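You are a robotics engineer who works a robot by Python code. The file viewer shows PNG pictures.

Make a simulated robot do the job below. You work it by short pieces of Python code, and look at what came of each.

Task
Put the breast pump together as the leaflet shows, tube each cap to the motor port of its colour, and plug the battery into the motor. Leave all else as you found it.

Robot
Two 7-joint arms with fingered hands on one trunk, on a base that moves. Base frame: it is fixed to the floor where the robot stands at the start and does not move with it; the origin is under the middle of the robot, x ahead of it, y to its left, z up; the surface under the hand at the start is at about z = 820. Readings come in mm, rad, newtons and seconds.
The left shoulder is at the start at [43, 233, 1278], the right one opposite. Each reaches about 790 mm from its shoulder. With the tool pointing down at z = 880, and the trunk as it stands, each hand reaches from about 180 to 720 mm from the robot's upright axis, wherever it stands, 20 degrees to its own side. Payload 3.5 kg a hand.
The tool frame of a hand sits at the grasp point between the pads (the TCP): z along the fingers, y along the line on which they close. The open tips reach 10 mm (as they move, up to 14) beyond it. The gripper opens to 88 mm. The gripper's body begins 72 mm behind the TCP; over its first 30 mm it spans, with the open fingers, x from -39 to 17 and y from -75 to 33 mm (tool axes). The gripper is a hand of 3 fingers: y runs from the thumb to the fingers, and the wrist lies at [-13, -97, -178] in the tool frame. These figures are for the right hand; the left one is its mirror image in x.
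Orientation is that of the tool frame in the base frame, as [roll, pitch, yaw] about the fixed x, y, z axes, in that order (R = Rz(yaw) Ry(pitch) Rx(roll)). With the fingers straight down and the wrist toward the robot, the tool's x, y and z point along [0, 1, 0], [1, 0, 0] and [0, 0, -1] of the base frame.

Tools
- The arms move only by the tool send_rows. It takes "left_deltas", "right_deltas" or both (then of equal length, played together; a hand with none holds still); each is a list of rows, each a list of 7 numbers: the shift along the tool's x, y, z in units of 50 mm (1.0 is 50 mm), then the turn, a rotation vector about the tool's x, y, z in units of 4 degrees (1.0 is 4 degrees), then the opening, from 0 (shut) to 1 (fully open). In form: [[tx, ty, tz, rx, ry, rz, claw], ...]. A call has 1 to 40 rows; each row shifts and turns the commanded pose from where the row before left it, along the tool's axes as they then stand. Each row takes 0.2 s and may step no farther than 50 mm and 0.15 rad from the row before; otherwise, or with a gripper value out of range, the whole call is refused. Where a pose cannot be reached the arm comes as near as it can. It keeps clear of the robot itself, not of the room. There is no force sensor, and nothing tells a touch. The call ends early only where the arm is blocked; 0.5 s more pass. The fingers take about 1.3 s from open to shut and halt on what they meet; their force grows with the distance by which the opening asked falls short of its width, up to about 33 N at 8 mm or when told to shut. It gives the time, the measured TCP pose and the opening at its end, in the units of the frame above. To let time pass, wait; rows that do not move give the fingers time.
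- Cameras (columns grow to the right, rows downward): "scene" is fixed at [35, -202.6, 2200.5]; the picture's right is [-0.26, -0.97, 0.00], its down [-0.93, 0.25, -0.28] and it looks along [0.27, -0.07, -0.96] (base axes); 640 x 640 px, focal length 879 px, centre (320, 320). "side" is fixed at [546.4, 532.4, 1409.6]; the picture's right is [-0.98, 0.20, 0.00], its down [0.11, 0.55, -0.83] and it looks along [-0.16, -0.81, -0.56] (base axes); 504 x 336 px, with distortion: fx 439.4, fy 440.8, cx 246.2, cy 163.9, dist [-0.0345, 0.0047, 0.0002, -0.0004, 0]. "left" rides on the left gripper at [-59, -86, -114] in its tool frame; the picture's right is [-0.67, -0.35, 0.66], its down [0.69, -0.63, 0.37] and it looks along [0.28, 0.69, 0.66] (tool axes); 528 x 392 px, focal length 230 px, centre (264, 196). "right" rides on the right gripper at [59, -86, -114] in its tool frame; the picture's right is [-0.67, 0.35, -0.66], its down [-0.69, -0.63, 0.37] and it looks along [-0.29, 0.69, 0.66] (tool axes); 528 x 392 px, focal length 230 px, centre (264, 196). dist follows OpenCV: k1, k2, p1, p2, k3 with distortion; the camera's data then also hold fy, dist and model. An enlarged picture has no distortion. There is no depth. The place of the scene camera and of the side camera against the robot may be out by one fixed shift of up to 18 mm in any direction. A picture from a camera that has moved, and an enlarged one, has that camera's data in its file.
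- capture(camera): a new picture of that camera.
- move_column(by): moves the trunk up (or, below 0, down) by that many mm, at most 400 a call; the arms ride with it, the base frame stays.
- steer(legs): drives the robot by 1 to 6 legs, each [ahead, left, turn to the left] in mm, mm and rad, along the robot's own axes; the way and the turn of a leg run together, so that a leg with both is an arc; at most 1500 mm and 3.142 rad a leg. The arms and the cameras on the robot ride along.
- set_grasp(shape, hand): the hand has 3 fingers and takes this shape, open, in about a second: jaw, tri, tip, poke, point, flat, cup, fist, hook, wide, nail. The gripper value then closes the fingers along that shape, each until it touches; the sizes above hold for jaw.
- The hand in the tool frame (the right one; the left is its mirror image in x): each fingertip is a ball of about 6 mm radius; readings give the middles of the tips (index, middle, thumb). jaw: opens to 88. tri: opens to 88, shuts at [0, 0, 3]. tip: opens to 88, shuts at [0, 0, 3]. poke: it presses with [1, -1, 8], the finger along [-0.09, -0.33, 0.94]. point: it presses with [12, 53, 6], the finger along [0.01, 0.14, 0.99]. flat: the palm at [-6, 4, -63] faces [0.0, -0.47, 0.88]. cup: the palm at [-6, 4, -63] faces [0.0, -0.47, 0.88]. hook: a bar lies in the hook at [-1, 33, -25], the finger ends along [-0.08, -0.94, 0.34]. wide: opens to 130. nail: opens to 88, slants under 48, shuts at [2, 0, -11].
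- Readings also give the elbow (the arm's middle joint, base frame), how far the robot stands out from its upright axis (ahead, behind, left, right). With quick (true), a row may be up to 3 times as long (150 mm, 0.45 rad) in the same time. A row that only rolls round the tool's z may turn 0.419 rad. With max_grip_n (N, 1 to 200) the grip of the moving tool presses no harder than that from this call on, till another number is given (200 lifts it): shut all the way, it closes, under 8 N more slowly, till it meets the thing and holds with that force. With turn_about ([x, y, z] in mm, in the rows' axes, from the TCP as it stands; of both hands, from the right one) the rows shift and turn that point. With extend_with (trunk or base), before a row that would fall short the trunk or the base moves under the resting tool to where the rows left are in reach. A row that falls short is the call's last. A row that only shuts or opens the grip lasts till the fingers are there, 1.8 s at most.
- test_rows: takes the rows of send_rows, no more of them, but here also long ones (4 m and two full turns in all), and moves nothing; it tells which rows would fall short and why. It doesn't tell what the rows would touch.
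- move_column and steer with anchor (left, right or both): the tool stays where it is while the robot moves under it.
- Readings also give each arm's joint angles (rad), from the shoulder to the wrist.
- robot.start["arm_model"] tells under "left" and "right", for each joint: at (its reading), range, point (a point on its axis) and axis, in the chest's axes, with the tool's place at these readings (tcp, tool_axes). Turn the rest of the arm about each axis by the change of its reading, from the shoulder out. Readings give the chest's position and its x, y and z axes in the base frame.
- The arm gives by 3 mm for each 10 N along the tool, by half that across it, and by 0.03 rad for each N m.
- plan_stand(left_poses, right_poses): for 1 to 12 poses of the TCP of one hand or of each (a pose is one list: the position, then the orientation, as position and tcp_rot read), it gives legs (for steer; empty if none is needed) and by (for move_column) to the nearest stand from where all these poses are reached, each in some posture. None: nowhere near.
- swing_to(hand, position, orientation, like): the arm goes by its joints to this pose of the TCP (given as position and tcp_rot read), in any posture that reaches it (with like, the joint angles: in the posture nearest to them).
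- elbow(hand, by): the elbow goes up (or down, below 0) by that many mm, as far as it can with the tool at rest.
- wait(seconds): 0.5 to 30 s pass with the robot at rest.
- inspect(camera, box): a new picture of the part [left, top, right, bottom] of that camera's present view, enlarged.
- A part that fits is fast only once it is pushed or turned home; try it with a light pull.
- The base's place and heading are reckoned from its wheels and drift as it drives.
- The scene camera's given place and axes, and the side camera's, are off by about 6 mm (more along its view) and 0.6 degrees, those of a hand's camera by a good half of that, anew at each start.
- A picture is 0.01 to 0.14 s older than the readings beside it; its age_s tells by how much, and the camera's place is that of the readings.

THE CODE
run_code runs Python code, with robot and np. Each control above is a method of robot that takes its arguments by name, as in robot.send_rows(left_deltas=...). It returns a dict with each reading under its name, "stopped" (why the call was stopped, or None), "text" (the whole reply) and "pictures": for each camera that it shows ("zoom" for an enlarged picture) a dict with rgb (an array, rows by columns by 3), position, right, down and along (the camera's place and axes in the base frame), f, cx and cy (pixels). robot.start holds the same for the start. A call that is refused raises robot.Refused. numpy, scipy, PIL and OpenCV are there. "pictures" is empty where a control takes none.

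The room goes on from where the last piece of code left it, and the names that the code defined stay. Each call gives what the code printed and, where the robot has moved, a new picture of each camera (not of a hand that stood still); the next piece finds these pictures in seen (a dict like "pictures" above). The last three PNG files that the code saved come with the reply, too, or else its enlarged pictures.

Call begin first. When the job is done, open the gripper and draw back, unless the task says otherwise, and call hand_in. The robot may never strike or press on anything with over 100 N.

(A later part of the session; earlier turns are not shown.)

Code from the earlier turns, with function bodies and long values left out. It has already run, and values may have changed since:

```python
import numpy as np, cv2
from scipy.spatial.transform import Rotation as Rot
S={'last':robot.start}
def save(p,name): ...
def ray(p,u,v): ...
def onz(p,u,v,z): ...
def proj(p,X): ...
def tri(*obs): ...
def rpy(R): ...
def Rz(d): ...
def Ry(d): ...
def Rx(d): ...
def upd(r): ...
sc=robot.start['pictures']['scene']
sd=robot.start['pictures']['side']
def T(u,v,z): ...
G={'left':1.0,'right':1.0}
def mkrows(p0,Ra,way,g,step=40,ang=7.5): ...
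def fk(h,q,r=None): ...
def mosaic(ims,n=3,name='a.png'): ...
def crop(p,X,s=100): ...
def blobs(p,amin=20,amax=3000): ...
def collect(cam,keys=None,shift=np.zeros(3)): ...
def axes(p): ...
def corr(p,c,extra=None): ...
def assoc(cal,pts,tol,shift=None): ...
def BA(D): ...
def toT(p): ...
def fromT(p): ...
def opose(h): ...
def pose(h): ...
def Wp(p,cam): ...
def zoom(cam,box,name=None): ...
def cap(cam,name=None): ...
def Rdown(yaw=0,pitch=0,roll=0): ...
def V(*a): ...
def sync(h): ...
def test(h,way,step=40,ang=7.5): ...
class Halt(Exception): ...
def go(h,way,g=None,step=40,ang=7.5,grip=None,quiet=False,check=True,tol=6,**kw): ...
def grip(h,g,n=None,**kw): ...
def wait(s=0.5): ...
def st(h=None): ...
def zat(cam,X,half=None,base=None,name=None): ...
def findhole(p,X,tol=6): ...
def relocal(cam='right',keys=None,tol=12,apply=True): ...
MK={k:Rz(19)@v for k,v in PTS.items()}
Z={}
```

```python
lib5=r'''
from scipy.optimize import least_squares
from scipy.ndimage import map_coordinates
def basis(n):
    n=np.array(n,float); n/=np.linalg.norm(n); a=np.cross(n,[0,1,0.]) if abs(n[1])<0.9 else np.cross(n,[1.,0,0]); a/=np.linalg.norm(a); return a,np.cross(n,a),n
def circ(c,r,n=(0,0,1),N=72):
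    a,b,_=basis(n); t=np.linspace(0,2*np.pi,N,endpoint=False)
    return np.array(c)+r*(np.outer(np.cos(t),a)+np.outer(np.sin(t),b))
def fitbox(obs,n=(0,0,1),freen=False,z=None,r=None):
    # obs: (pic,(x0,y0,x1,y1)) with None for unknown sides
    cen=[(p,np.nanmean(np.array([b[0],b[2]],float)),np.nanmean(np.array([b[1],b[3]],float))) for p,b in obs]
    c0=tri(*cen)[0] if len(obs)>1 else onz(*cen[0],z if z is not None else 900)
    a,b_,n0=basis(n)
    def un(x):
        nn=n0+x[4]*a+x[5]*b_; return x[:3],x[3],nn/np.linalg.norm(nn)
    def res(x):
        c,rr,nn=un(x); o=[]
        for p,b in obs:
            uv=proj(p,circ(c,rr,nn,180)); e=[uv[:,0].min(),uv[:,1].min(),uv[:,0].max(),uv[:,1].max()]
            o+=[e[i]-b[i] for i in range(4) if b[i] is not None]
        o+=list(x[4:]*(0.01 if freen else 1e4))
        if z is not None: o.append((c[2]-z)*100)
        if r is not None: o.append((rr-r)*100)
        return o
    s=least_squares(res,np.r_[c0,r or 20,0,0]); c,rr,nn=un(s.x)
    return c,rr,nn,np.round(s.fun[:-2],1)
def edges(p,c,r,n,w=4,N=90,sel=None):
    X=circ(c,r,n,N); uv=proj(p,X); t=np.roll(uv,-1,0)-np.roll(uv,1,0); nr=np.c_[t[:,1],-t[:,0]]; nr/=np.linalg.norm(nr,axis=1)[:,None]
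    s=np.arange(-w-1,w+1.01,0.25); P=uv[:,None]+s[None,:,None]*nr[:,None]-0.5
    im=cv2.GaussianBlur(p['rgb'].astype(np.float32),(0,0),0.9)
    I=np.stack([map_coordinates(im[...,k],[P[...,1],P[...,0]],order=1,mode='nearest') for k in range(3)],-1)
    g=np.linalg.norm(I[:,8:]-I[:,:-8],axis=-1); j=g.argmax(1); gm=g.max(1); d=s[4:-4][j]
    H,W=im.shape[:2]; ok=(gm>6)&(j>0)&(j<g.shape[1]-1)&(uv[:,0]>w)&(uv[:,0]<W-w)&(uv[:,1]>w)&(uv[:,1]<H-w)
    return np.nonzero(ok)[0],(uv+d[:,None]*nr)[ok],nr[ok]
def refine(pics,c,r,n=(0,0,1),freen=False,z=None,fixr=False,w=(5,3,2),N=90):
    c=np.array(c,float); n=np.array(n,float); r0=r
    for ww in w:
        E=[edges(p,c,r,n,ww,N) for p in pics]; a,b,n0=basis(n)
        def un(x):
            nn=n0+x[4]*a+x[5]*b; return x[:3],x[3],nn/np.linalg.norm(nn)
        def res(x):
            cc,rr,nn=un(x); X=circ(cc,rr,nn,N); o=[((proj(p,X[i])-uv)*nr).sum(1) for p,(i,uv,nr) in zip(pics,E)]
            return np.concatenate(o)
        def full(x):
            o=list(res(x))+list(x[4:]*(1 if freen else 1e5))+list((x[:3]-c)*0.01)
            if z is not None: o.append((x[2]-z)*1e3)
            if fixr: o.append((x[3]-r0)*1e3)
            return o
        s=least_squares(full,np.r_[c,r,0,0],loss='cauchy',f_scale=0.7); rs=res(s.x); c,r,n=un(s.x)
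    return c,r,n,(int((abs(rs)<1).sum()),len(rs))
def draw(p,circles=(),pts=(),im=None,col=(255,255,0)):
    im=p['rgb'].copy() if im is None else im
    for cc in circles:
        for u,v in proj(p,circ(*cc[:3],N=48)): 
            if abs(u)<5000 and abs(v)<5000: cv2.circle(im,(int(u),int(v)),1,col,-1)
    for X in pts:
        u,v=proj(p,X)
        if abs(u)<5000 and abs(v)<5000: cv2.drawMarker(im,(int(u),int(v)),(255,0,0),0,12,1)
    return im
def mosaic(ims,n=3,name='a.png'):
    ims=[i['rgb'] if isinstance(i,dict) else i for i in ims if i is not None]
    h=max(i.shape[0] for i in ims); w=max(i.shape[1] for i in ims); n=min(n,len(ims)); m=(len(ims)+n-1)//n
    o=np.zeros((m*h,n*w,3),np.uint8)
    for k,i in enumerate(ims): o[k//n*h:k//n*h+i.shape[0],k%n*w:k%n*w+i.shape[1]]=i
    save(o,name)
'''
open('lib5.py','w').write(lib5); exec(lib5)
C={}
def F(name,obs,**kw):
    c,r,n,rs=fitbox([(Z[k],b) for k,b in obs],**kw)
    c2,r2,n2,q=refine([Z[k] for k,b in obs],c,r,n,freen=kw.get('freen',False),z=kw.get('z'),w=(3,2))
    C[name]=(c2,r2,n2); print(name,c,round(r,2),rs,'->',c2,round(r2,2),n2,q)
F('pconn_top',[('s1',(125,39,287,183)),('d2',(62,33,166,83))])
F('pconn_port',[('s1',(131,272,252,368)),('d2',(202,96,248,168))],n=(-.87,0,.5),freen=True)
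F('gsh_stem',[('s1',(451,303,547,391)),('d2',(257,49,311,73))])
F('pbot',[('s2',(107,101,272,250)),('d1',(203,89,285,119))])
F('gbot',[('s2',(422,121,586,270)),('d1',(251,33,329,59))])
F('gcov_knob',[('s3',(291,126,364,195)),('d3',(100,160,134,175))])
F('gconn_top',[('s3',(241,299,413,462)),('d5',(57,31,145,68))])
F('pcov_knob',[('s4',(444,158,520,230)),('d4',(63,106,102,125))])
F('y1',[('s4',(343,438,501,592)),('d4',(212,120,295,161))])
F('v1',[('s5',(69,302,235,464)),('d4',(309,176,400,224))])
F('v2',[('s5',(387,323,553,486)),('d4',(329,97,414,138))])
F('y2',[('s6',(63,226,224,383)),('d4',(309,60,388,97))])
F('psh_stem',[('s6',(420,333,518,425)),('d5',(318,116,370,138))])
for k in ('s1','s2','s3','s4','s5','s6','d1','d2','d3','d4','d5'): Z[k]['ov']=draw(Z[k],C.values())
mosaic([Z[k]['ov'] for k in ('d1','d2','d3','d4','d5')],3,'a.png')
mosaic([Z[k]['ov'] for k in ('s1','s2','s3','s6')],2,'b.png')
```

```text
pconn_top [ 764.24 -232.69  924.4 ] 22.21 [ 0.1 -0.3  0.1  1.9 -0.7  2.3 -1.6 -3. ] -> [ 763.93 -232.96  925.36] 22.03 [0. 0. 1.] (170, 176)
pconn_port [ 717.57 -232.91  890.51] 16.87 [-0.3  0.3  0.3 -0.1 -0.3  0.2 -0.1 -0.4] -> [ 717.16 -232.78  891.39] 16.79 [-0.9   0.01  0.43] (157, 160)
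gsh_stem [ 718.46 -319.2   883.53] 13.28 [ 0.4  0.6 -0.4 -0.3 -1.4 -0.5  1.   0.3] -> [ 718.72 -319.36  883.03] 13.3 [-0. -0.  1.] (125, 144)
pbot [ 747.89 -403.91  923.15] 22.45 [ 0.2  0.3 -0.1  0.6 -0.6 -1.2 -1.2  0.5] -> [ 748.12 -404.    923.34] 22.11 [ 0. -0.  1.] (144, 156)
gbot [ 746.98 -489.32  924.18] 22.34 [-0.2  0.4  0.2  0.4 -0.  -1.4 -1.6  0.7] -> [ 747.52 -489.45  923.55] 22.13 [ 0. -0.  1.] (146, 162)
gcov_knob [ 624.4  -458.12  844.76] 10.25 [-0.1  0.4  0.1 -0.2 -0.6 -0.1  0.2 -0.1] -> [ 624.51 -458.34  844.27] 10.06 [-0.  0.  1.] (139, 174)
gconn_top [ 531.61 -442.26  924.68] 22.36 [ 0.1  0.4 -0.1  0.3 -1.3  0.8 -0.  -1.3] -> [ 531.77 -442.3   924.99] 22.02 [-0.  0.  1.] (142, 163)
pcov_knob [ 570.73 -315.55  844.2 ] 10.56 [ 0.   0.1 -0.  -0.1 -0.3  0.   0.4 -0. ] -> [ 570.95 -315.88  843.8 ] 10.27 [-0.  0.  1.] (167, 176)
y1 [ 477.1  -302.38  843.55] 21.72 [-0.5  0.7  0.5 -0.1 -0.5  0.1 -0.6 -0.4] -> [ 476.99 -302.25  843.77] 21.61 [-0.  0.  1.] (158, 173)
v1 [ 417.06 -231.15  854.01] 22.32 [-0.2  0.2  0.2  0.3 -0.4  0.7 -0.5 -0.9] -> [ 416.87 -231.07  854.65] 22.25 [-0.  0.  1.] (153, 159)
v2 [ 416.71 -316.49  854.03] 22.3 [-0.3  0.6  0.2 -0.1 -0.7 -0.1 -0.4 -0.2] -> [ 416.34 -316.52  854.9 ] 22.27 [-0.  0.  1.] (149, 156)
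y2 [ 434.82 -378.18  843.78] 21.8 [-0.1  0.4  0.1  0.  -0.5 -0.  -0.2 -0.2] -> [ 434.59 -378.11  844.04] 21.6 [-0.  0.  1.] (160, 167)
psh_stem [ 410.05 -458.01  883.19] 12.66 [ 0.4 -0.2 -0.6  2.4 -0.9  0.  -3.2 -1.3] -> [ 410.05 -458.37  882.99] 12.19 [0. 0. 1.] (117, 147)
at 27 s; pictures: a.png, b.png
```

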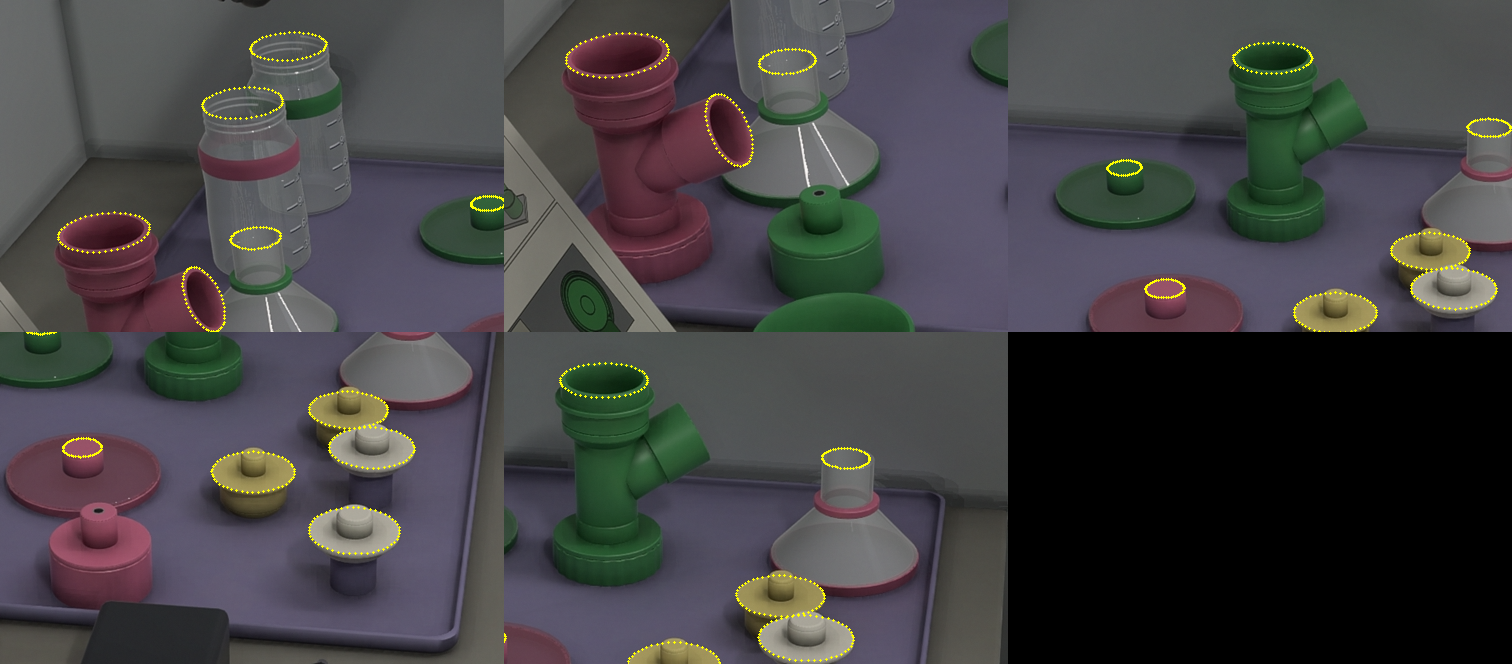

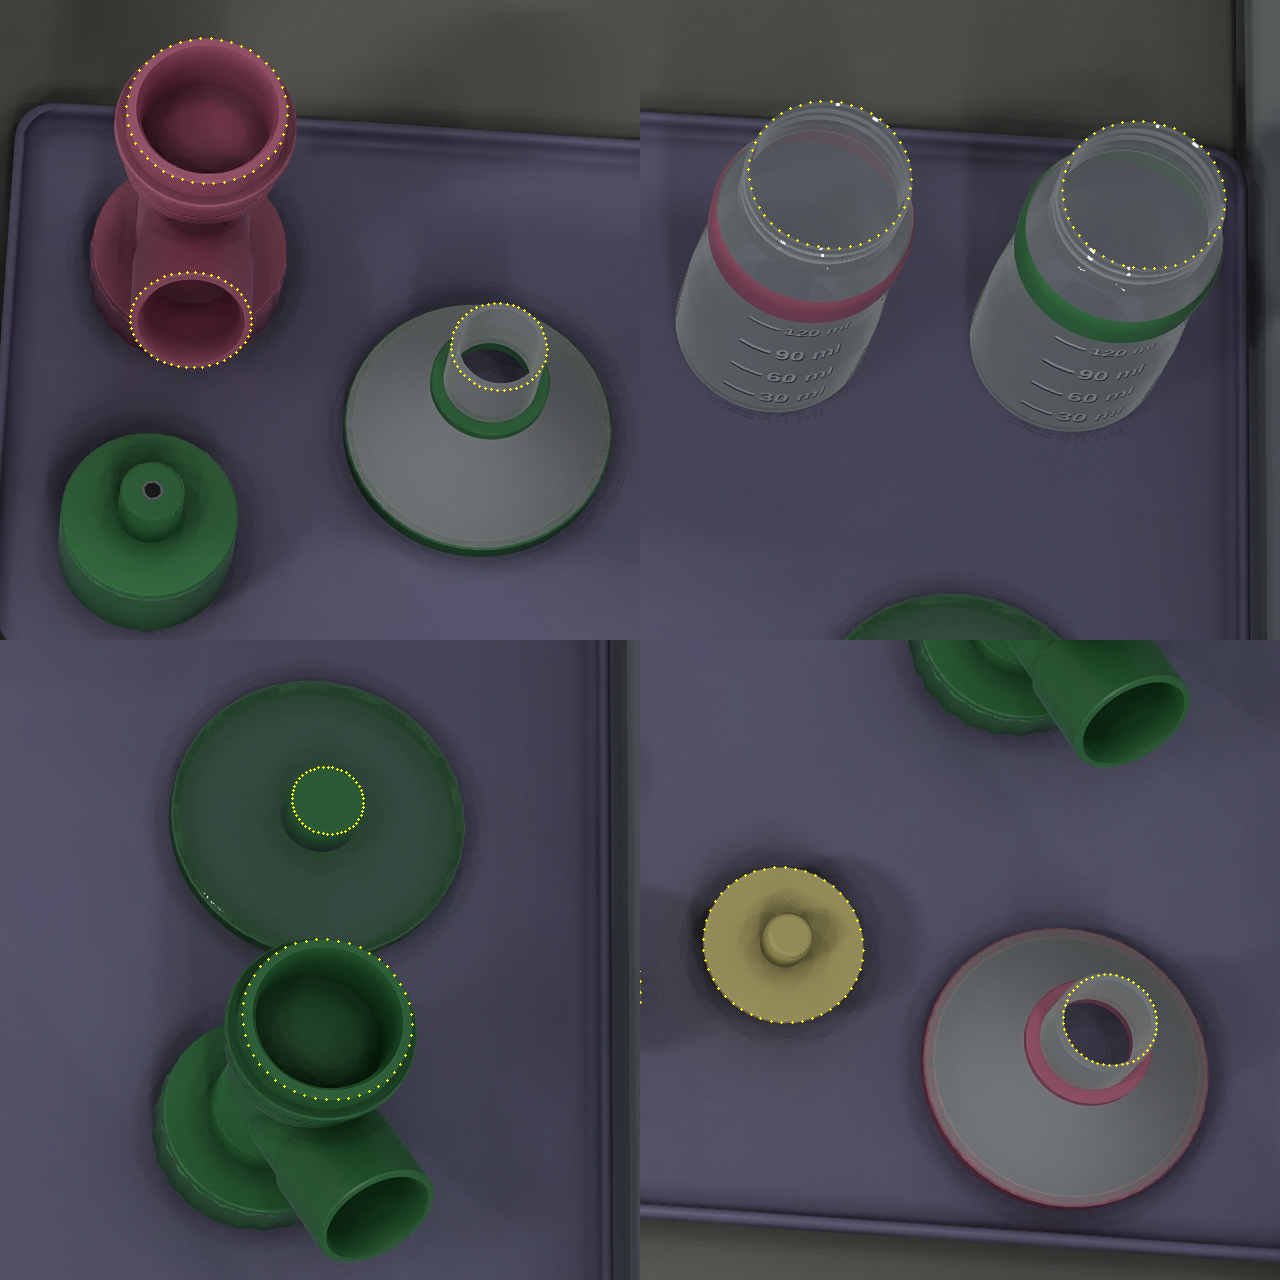

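```python
def rect(p,c,z0,z1,hw=45,s=4,e=None,grid=True):
    c=np.array(c,float)[:2]; d=c-p['position'][:2]; d/=np.linalg.norm(d)
    e=np.array([d[1],-d[0],0]) if e is None else np.array(e,float)
    xs=np.arange(-hw,hw,1/s); zs=np.arange(z1,z0,-1/s)
    X=np.array([c[0],c[1],0])+xs[None,:,None]*e+zs[:,None,None]*np.array([0,0,1.])
    uv=proj(p,X.reshape(-1,3)).reshape(len(zs),len(xs),2).astype(np.float32)-0.5
    im=cv2.remap(p['rgb'],uv[...,0],uv[...,1],cv2.INTER_CUBIC)
    im=np.clip(255*(im/255.)**0.7,0,255).astype(np.uint8)
    if grid:
        ov=im.copy()
        for z in range(int(np.ceil(z0/10)*10),int(z1),10):
            y=int((z1-z)*s); cv2.line(ov,(0,y),(im.shape[1],y),(255,255,0),1); cv2.putText(im,str(z),(0,y-2),0,0.35,(255,255,0),1)
        for x in range(-int(hw//10)*10,int(hw),10):
            cv2.line(ov,(int((x+hw)*s),0),(int((x+hw)*s),im.shape[0]),(255,255,0) if x else (255,0,0),1)
        im=cv2.addWeighted(im,0.7,ov,0.3,0)
    return im
mosaic([rect(Z['d1'],C['pbot'][0],805,940),rect(Z['d5'],C['gconn_top'][0],805,940,60),rect(Z['d5'],C['psh_stem'][0],805,940),rect(Z['d4'],MK['pc'],805,880),rect(Z['d4'],C['v1'][0],805,880),rect(Z['d4'],C['y1'][0],805,880),rect(Z['d4'],C['pcov_knob'][0],805,880),rect(Z['d6'],(640,-103),805,880)],3,'a.png')
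```

```text
at 27 s; pictures: a.png
```

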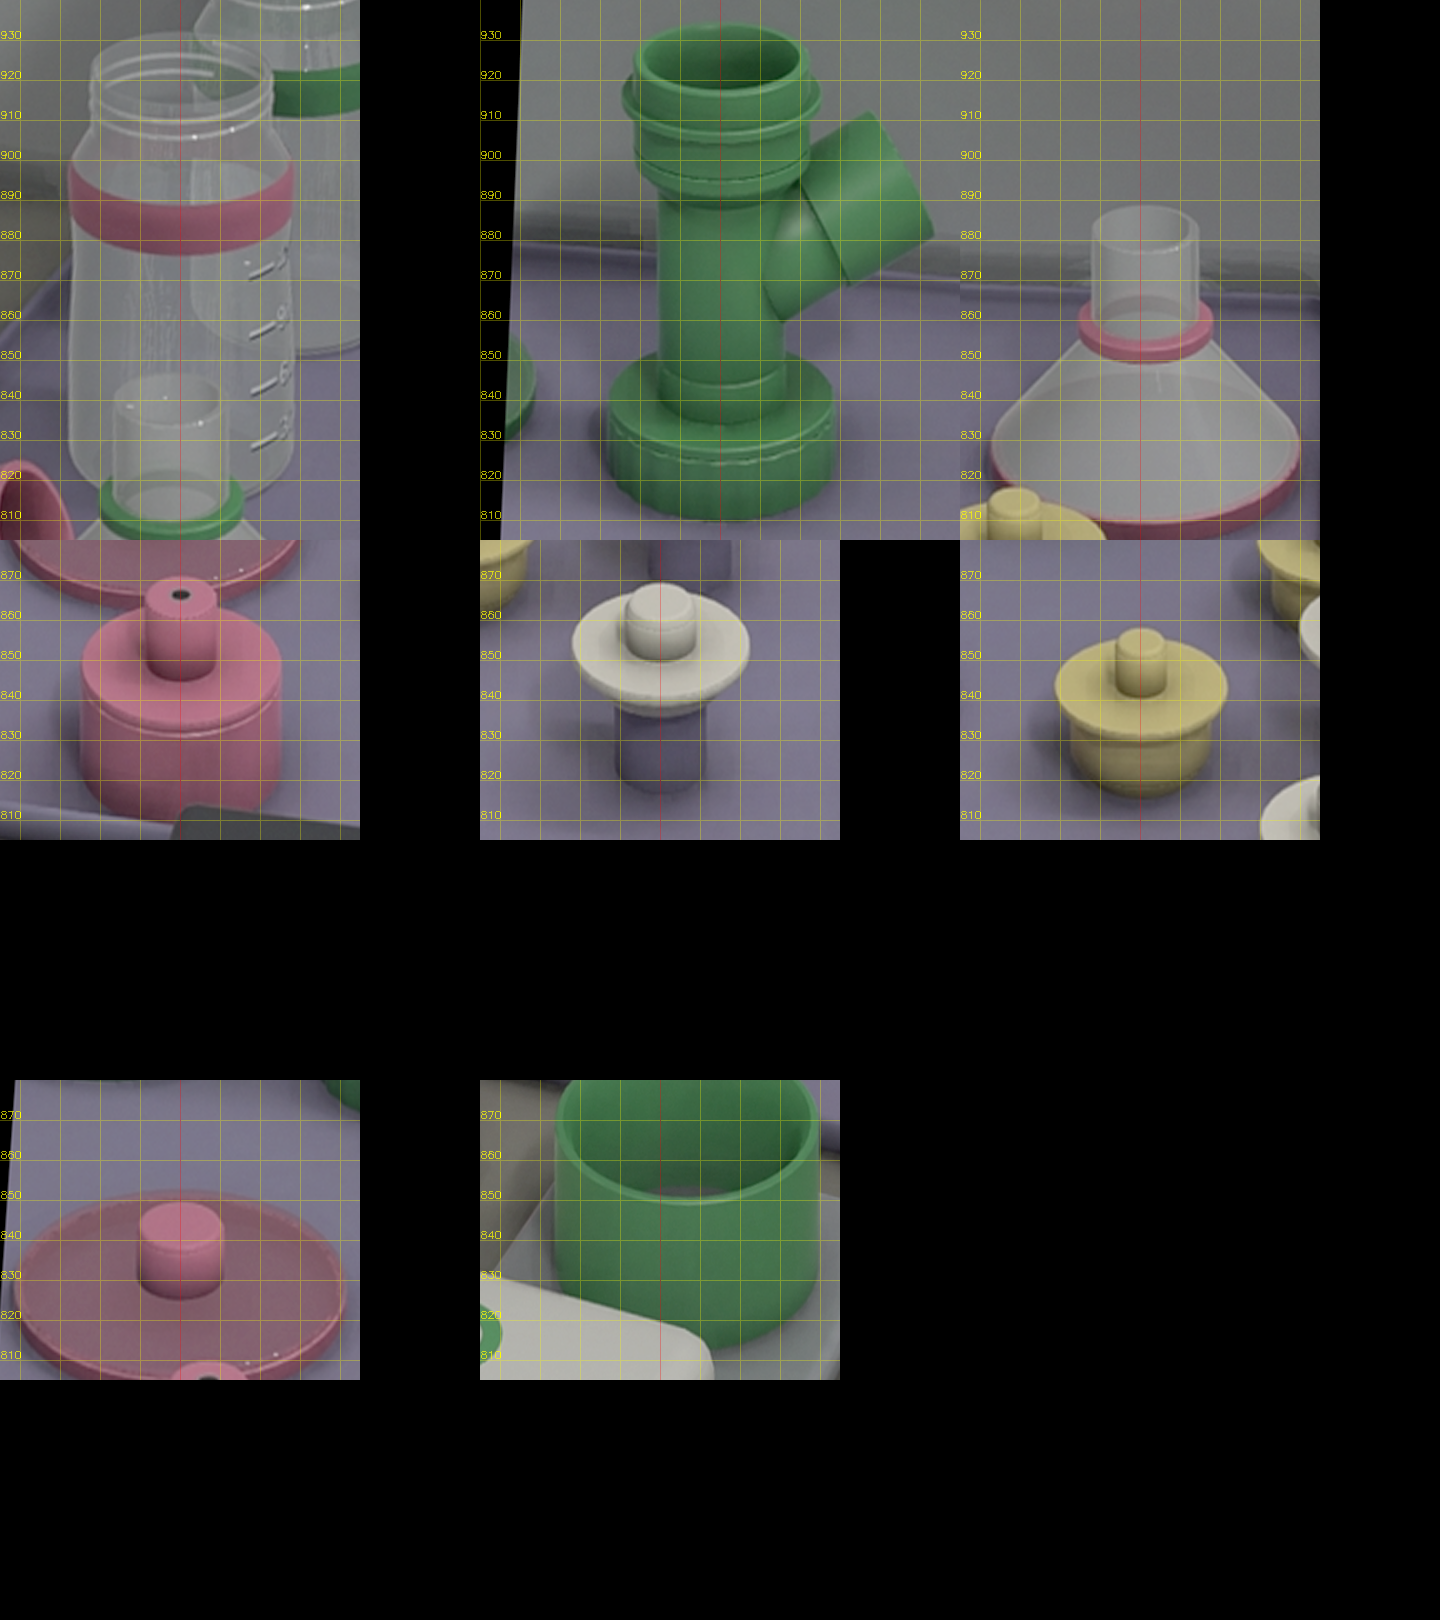

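```python
go('right',(V(500,200,1100),Rdown(20)))
ims=[]
bs=cap('side')
for shp in ('jaw','tri','tip','nail'):
    upd(robot.set_grasp(shape=shp,hand='right')); 
    for g in (1.0,0.75,0.5,0.25,0.12):
        r=grip('right',g,quiet=True); print(shp,g,r['right_width'],r['right_fingertips'])
        if g in(0.5,0.12): ims.append(zat('side',pose('right')[0]+V(0,0,35),half=55,base=bs))
upd(robot.set_grasp(shape='jaw',hand='right')); G['right']=1.0
mosaic(ims,4,'a.png'); st('right')
```

```text
right [ 498.95  200.04 1097.3 ] err [-1.05  0.04 -2.7 ] rot [-0.26 -0.13 -0.02] w 87.9 elb [ 482. -122. 1224.]
jaw 1.0 87.9 [[5.8, 48.6, 2.0], [-9.0, 50.3, 3.6], [-0.2, -49.6, 0.6]]
jaw 0.75 67.6 [[5.1, 39.2, 4.0], [-9.1, 39.5, 2.7], [-0.5, -39.1, 3.0]]
jaw 0.5 42.7 [[5.4, 26.6, 3.4], [-9.0, 26.1, 3.5], [0.0, -28.1, 1.5]]
jaw 0.25 19.5 [[5.7, 15.0, 2.8], [-8.9, 15.4, 3.4], [-0.2, -14.3, 1.6]]
jaw 0.12 10.0 [[5.3, 6.5, 1.8], [-9.7, 8.4, 1.8], [0.7, -4.5, 0.9]]
tri 1.0 82.4 [[6.7, 49.0, 2.9], [-7.1, 50.5, 3.1], [-0.1, -50.1, 0.7]]
tri 0.75 66.0 [[7.2, 41.8, 4.0], [-6.5, 35.7, 3.0], [-0.2, -34.9, 3.0]]
tri 0.5 42.5 [[7.0, 26.9, 2.6], [-7.3, 27.3, 3.6], [1.1, -28.4, 1.5]]
tri 0.25 21.6 [[7.0, 17.6, 3.2], [-7.9, 15.5, 3.5], [-0.3, -16.4, 2.0]]
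tri 0.12 10.0 [[7.2, 10.1, 3.6], [-7.6, 10.0, 3.5], [0.6, -8.0, 2.3]]
tip 1.0 82.7 [[0.1, 48.7, 1.6], [-7.9, -3.4, -39.5], [0.0, -50.0, 1.5]]
tip 0.75 65.1 [[-0.4, 38.8, 3.2], [-7.9, -3.4, -39.5], [1.3, -40.0, 1.1]]
tip 0.5 40.7 [[0.2, 26.6, 3.0], [-6.6, -2.4, -40.4], [0.1, -26.2, 2.9]]
tip 0.25 19.5 [[0.7, 14.1, 2.9], [-6.6, -2.4, -40.4], [-0.1, -15.0, 2.0]]
tip 0.12 6.3 [[1.0, 10.8, 4.1], [-7.8, -3.5, -40.0], [-0.3, -11.2, 2.8]]
nail 1.0 87.8 [[0.5, 48.7, 1.7], [-7.8, -3.5, -40.0], [0.1, -49.6, 1.0]]
nail 0.75 67.7 [[-0.3, 36.5, 0.9], [-8.0, -3.0, -39.2], [-0.3, -37.1, 1.2]]
nail 0.5 41.6 [[1.2, 26.0, -11.2], [-8.0, -3.0, -39.2], [1.0, -28.9, -10.0]]
nail 0.25 21.3 [[2.0, 14.7, -12.3], [-8.4, -3.5, -40.0], [1.6, -17.3, -11.9]]
nail 0.12 10.7 [[3.6, 11.0, -10.3], [-8.4, -3.5, -40.0], [1.9, -10.8, -11.8]]
right [ 498.86  199.69 1097.4 ] x [-0.34  0.94 -0.  ] y [0.94 0.34 0.  ] z [ 0. -0. -1.] w 77.9 J [ 1.17  0.95 -0.91  2.01  1.58 -2.15  2.2 ] el [ 482. -122. 1224.]
at 54 s; pictures: scene, right, side
```

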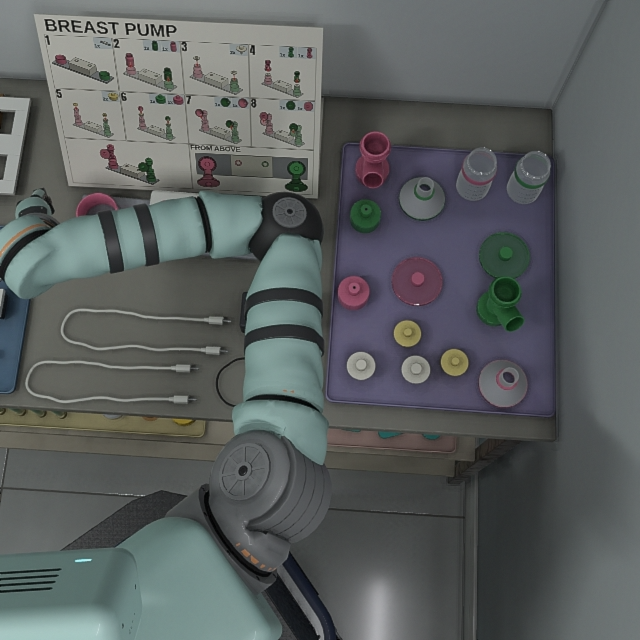

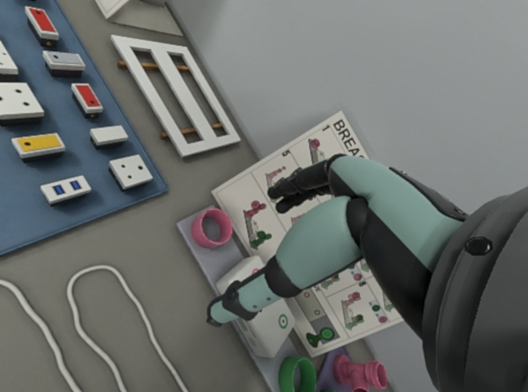

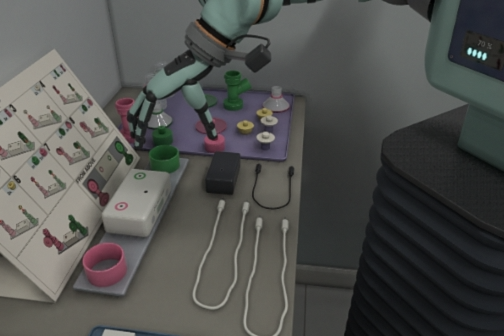

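View /workdir/runs/start0/a.png

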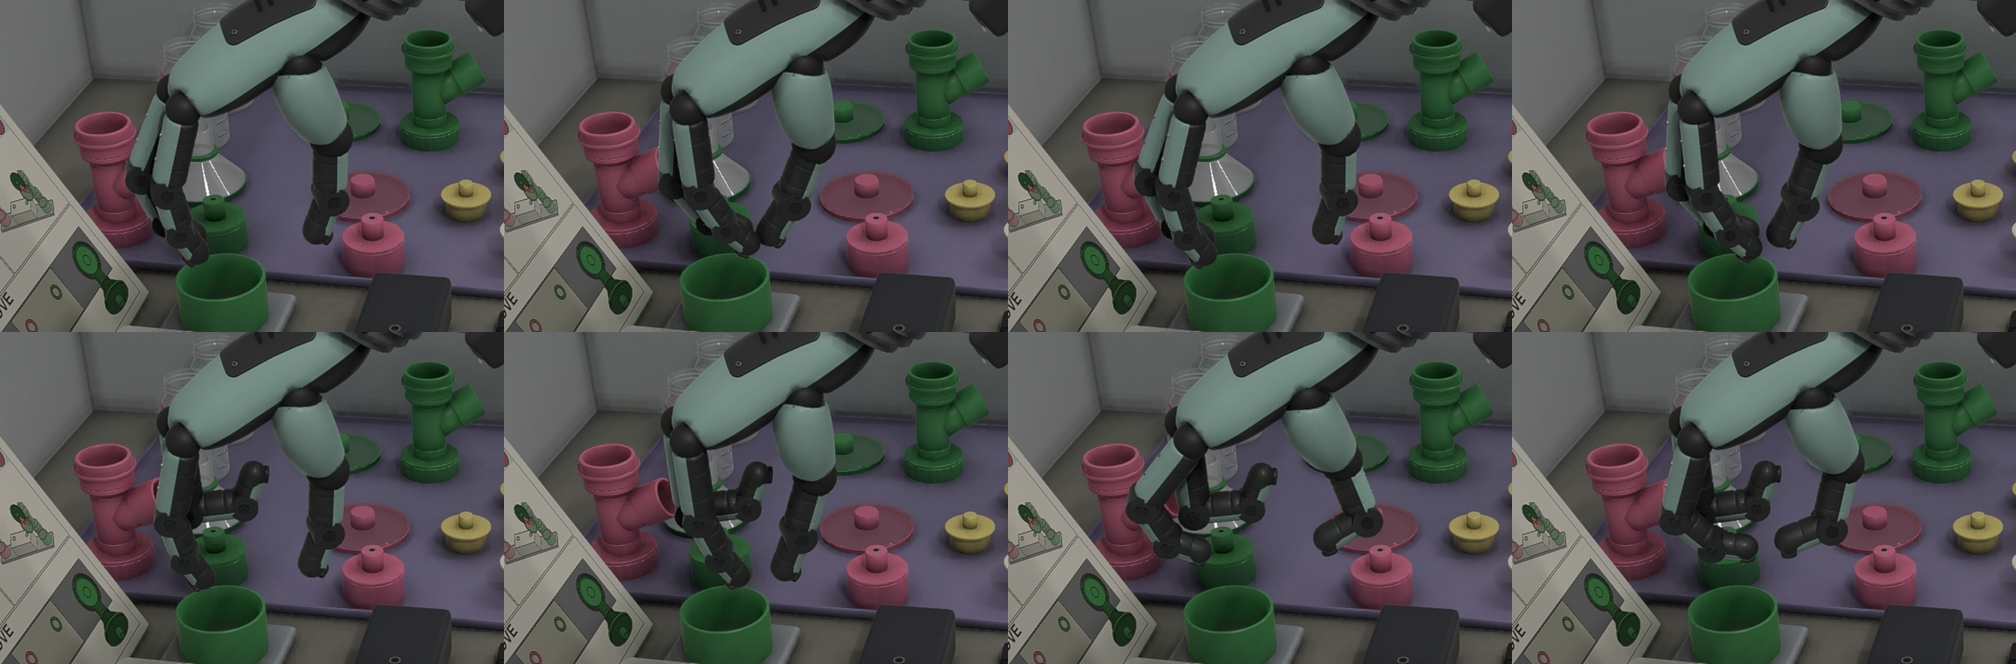

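```python
scw=Wp(sc,'scene'); sdw=Wp(sd,'side')
for n,a,b in [('TR',(323,28),(54,50)),('BR',(318,198),(140,158)),('BL',(68,186),(55,302))]: print(n,tri((scw,*a),(sdw,*b)))
upd(robot.set_grasp(shape='tri',hand='right'))
go('right',[(V(560,-100,1080),Rdown(10)),(V(700,-380,1030),Rdown(-10))])
Z['s7']=zoom('scene',[50,165,160,275]);Z['s8']=zoom('scene',[235,175,345,285])
mosaic([Z['s7']['rgb'],Z['s8']['rgb']],2,'c.png')
print(test('right',[(V(748,-404,1000),Rdown(-10)),(V(748,-404,893),None)]))
print(test('right',[(V(747,-489,1000),Rdown(-20)),(V(747,-489,893),None)]))
```

```text
TR (array([ 861.44, -142.06, 1084.17]), array([0.2, 0.2]))
BR (array([ 709.55, -144.31,  824.55]), array([0.51, 0.51]))
BL (array([704.28, 280.13, 825.33]), array([0.19, 0.19]))
right [ 700.04 -380.3  1031.6 ] err [ 0.04 -0.3   1.6 ] rot [ 0.05 -0.04  0.13] w 81.0 elb [ 362. -352. 1365.]
every row is in reach
right hand would fall short: row 6, 7 (row 6: the arm is stretched; short by 31.0 mm and 0.0 rad; the last pose is in reach with the trunk moved by -50.0 mm; with extend_with the robot looks for a place from which the rows are in reach)
at 63 s; pictures: scene, right, side, c.png
```

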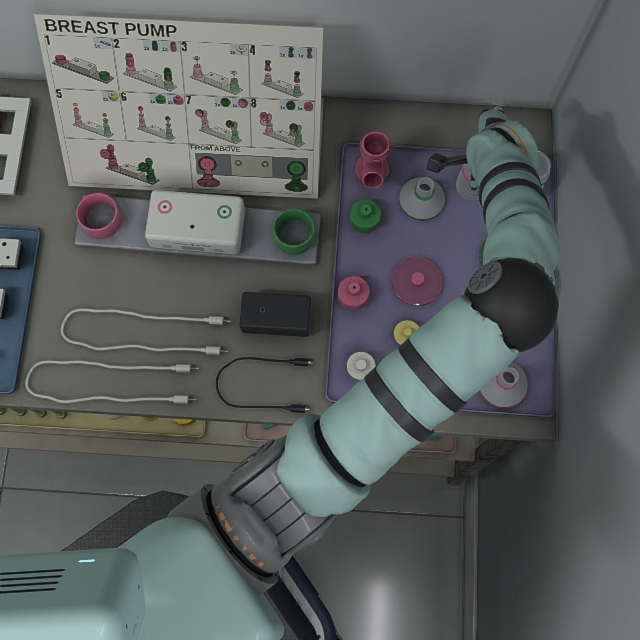

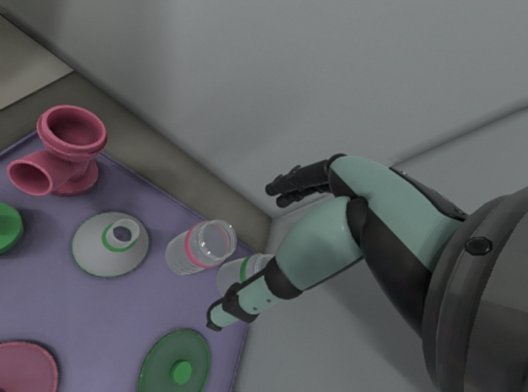

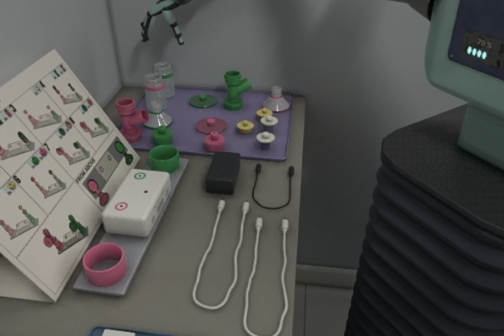

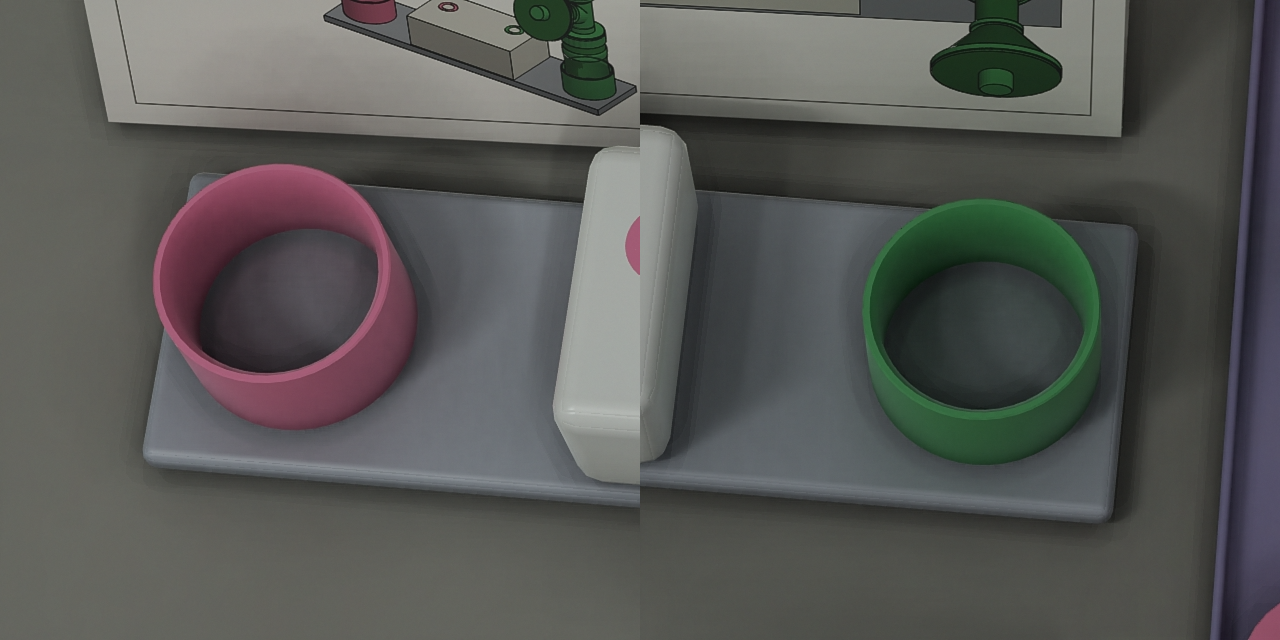

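```python
F('pring',[('s7',(153,163,388,383)),('d7',(126,45,372,220))])
F('gring',[('s8',(223,198,461,419)),('d6',(145,88,323,182))])
for k,a,b in [('pring','s7','d7'),('gring','s8','d6')]:
    print(refine([Z[a],Z[b]],C[k][0],30.3,w=(3,2)))
print('plate',tri((Z['s8'],470,516),(Z['d6'],379,173)))
wait(0.5)
b=cap('right'); ims=[]
for k in('pbot','pconn_top','gsh_stem'):
    p=zat('right',C[k][0],40,b); ims.append(draw(p,C.values()))
    print(k,refine([p],*C[k],z=C[k][0][2],fixr=True,w=(8,5,3))[0]-C[k][0])
mosaic(ims,3)
```

```text
pring [642.48 212.59 867.45] 33.22 [-1.5  1.2  1.6  0.6 -0.   0.3 -1.7 -0.9] -> [642.82 212.43 866.94] 33.18 [-0.  0.  1.] (171, 176)
gring [ 635.17 -110.02  868.07] 33.13 [-0.1  0.5  0.1  1.  -0.4 -0.5 -1.5 -0.2] -> [ 635.33 -109.67  867.59] 33.05 [ 0. -0.  1.] (154, 158)
(array([642.55, 212.88, 867.4 ]), np.float64(30.652734791178954), array([0., 0., 1.]), (79, 89))
(array([ 635.65, -109.18,  867.71]), np.float64(30.547596604560177), array([-0., -0.,  1.]), (94, 110))
plate (array([ 590.97, -148.49,  828.68]), array([0.27, 0.27]))
pbot [-0.63  1.1   0.  ]
pconn_top [-0.52  1.27  0.  ]
gsh_stem [-0.59  1.2  -0.  ]
at 68 s; pictures: scene, side, a.png
```

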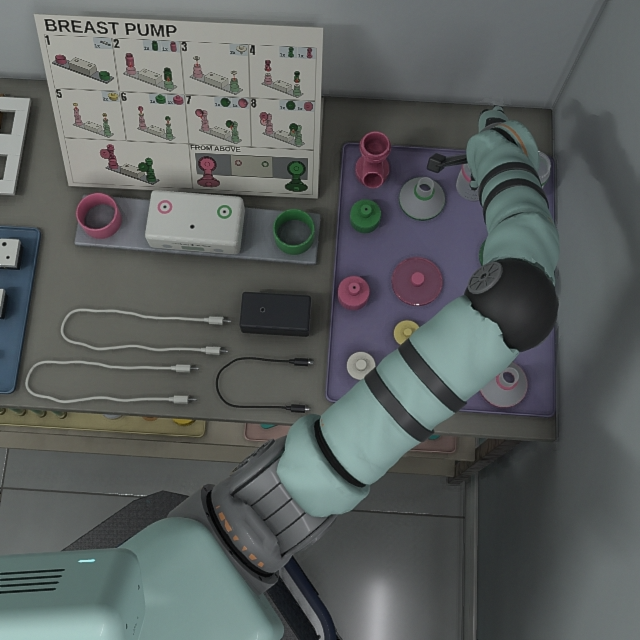

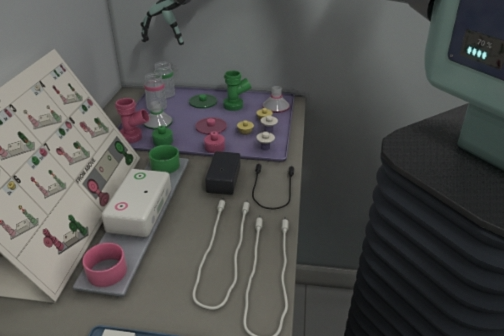

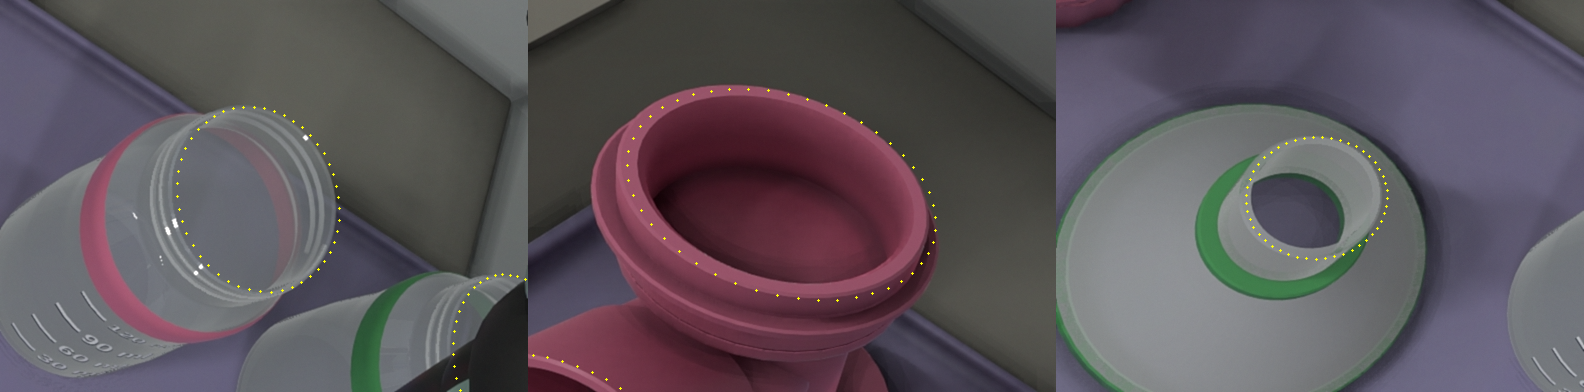

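```python
def fine(h,p,R,n=2,tol=0.4,quiet=False):
    for i in range(n):
        sync(h); pm,Rm=pose(h)
        if np.linalg.norm(pm-p)<tol and np.linalg.norm(Rot.from_matrix(Rm@R.T).as_rotvec())<0.003: break
        go(h,(p,R),quiet=True)
    sync(h); pm,Rm=pose(h)
    if not quiet: print('fine',h,pm,'err',pm-p,'rot',np.degrees(Rot.from_matrix(Rm@R.T).as_rotvec()),'elb',toT(S['last'][h+'_elbow']).round(0))
def tips(h): return np.array(S['last'][h+'_fingertips'])
c=C['pbot'][0]+V(-0.6,1.1,0); R=Rdown(-10)
go('right',(V(c[0],c[1],965),R)); fine('right',V(c[0],c[1],955),R)
go('right',(V(c[0],c[1],894),R),step=20); fine('right',V(c[0],c[1],894),R)
r=grip('right',0.0,20); print(tips('right')); wait(0.5); st('right'); print(tips('right'))
mosaic([zat('side',c-V(0,0,30),45),cap('right')],2)
```

```text
right [ 747.35 -402.5   964.3 ] err [-0.16  0.4  -0.7 ] rot [0.07 0.08 0.24] w 81.0 elb [ 395. -346. 1268.]
fine right [ 748.07 -401.51  955.4 ] err [0.55 1.39 0.4 ] rot [0.06 0.02 0.02] elb [ 399. -349. 1263.]
right [ 746.91 -402.76  894.7 ] err [-0.6   0.14  0.7 ] rot [0.13 0.07 0.19] w 81.0 elb [ 401. -333. 1208.]
fine right [ 748.11 -401.92  893.7 ] err [ 0.59  0.98 -0.3 ] rot [-0.28 -0.28  0.02] elb [ 403. -334. 1209.]
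right [ 748.17 -401.8   893.5 ] err [ 0.06  0.13 -0.2 ] rot [0. 0. 0.] w 0.1 elb [ 403. -334. 1209.]
[[ 5.4 -1.2  2.3]
 [-8.5  3.3  2.1]
 [-1.4 -9.   1.7]]
right [ 748.17 -401.8   893.4 ] x [ 0.17  0.98 -0.  ] y [ 0.98 -0.17  0.01] z [ 0. -0. -1.] w 0.1 J [ 0.32  1.47 -1.02  0.73  2.2  -0.43  0.15] el [ 403. -334. 1209.]
[[ 8.8 -1.1  2.8]
 [-9.2  1.7  2.6]
 [-0.8 -8.1  1.7]]
at 83 s; pictures: scene, right, side, a.png
```

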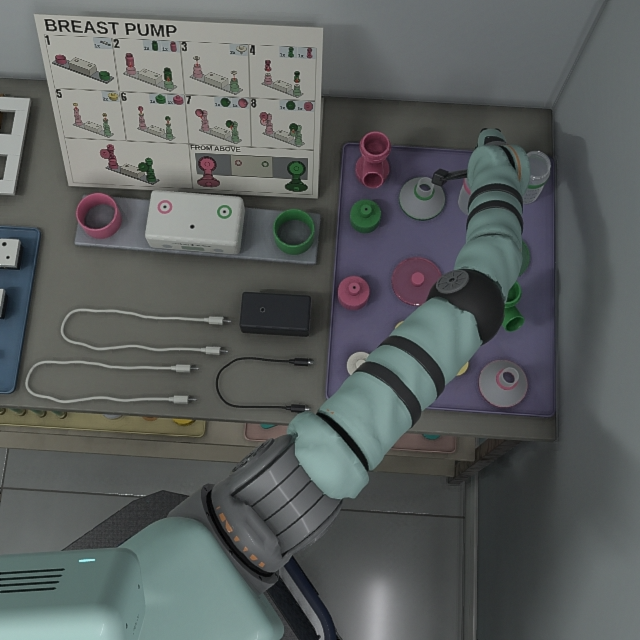

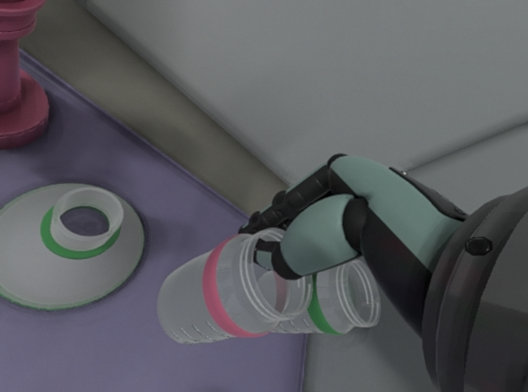

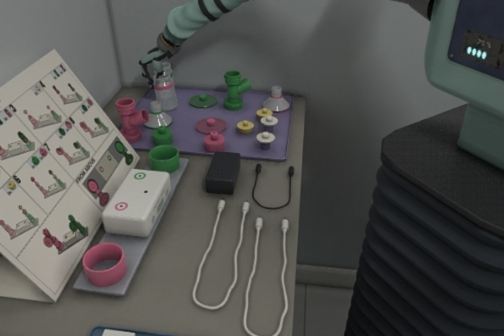

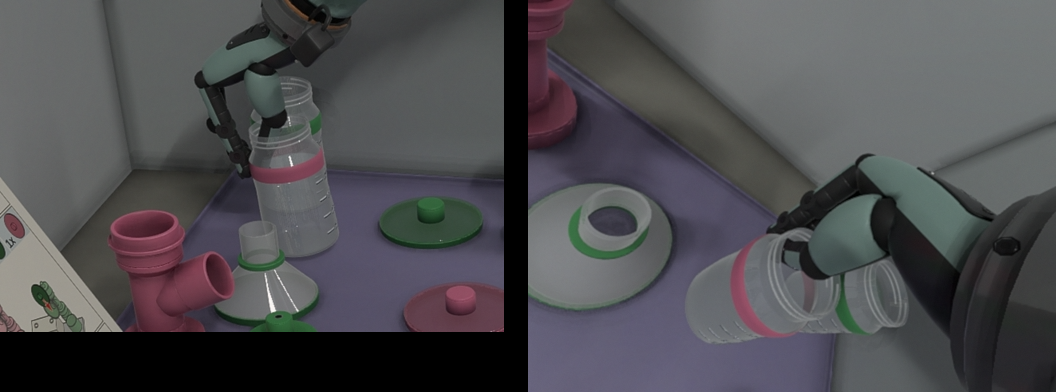

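```python
Z['a']=zoom('right',[150,190,390,368]); Z['b']=zoom('side',[125,55,209,111]); Z['c']=zoom('scene',[430,110,560,240])
mosaic([Z['a'],Z['b']],2,'a.png'); save(Z['c'],'b.png')
Z['a2']=zoom('right',[220,210,330,292],'c.png')
```

```text
at 83 s; pictures: a.png, b.png, c.png
```

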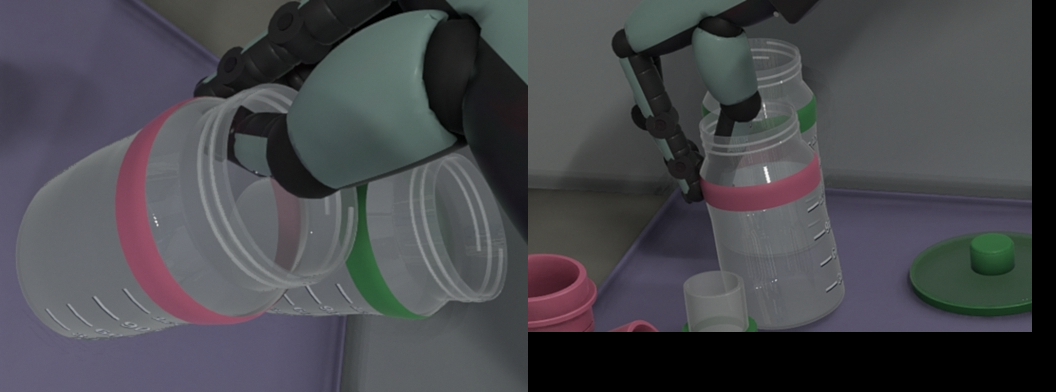

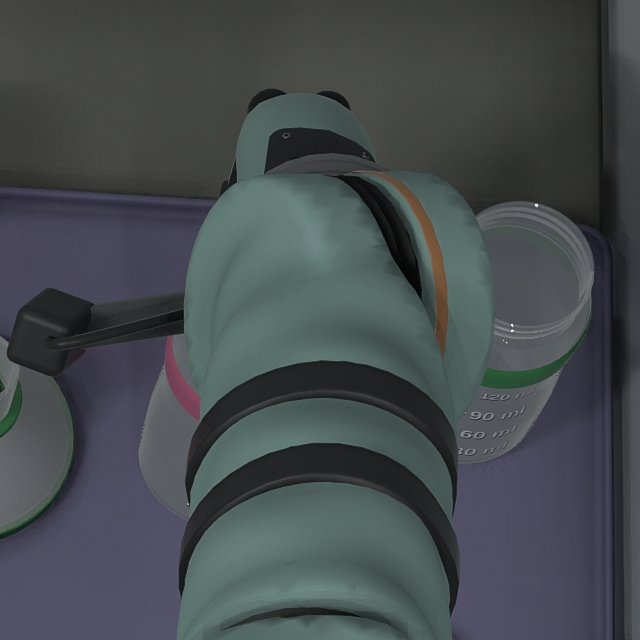

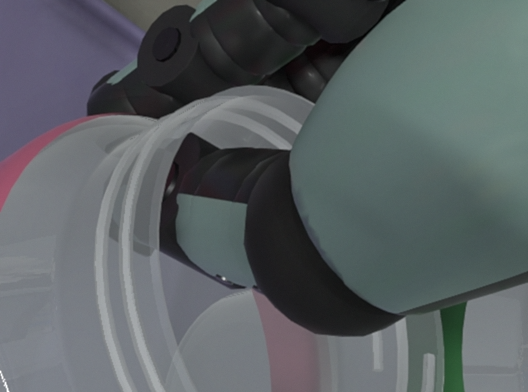

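```python
for g in (0.06,0.12,0.18,0.24):
    r=grip('right',g,quiet=True); print(r['right_width'],tips('right').tolist())
wait(0.5)
Z['a']=zoom('right',[150,190,390,368]); Z['b']=zoom('side',[125,55,209,111])
mosaic([Z['a'],Z['b']],2,'a.png')
```

```text
4.8 [[7.8, 0.8, 2.3], [-9.8, 6.9, 3.1], [-1.2, -11.7, 1.4]]
11.1 [[7.3, 11.5, 3.9], [-8.3, 11.4, 4.2], [0.6, -12.8, 2.3]]
15.4 [[6.8, 14.0, 2.9], [-7.3, 13.7, 4.5], [0.2, -15.1, 2.2]]
21.2 [[6.7, 16.3, 2.4], [-6.8, 17.8, 3.5], [-0.3, -16.5, 2.0]]
at 87 s; pictures: scene, right, side, a.png
```

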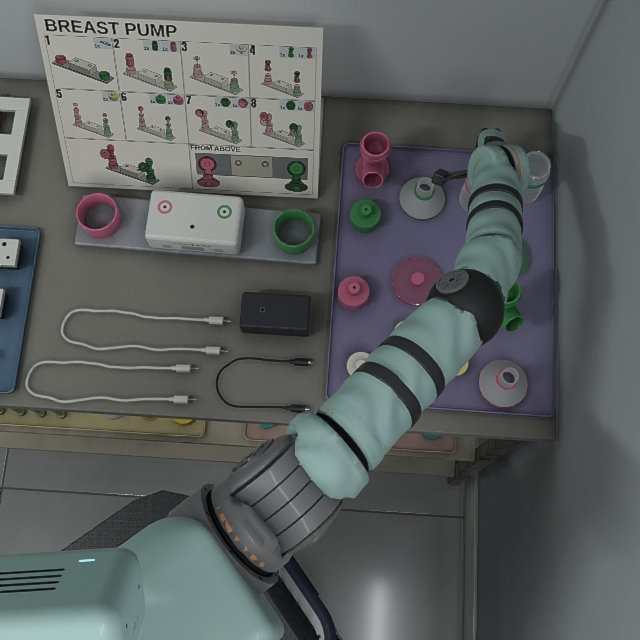

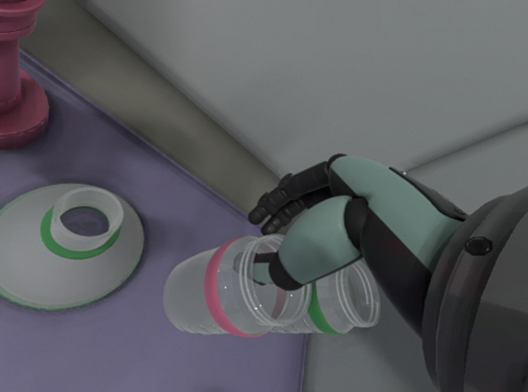

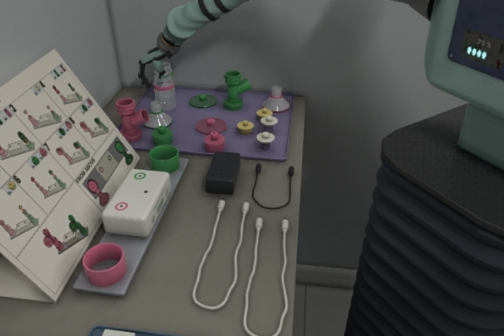

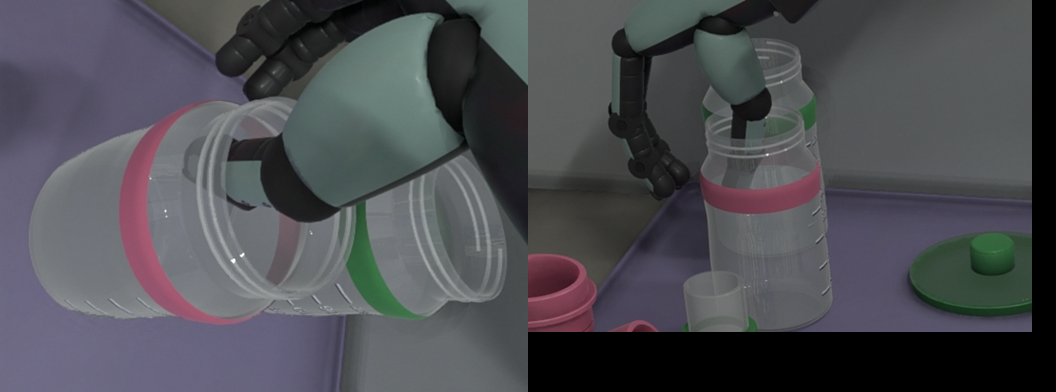

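```python
F('pbot',[('b',(178,103,277,143))],z=923.5,r=22.1)
c,_,_,q=refine([Z['a'],Z['b']],C['pbot'][0],22.1,z=923.5,fixr=True,w=(10,5,3)); print(c,q)
p,R=pose('right'); print('in tool',R.T@(c-p))
mosaic([draw(Z[k],[(c,22.1,(0,0,1))]) for k in 'ab'],2,'a.png')
```

```text
pbot [ 721.08 -406.65  923.5 ] 22.1 [ 1.6  1.4 -1.6 -1.2  0.  -0. ] -> [ 722.72 -409.48  923.5 ] 22.33 [-0.  0.  1.] (56, 69)
[ 721.11 -406.84  923.5 ] (55, 118)
in tool [ -9.78 -25.6  -30.  ]
at 87 s; pictures: a.png
```

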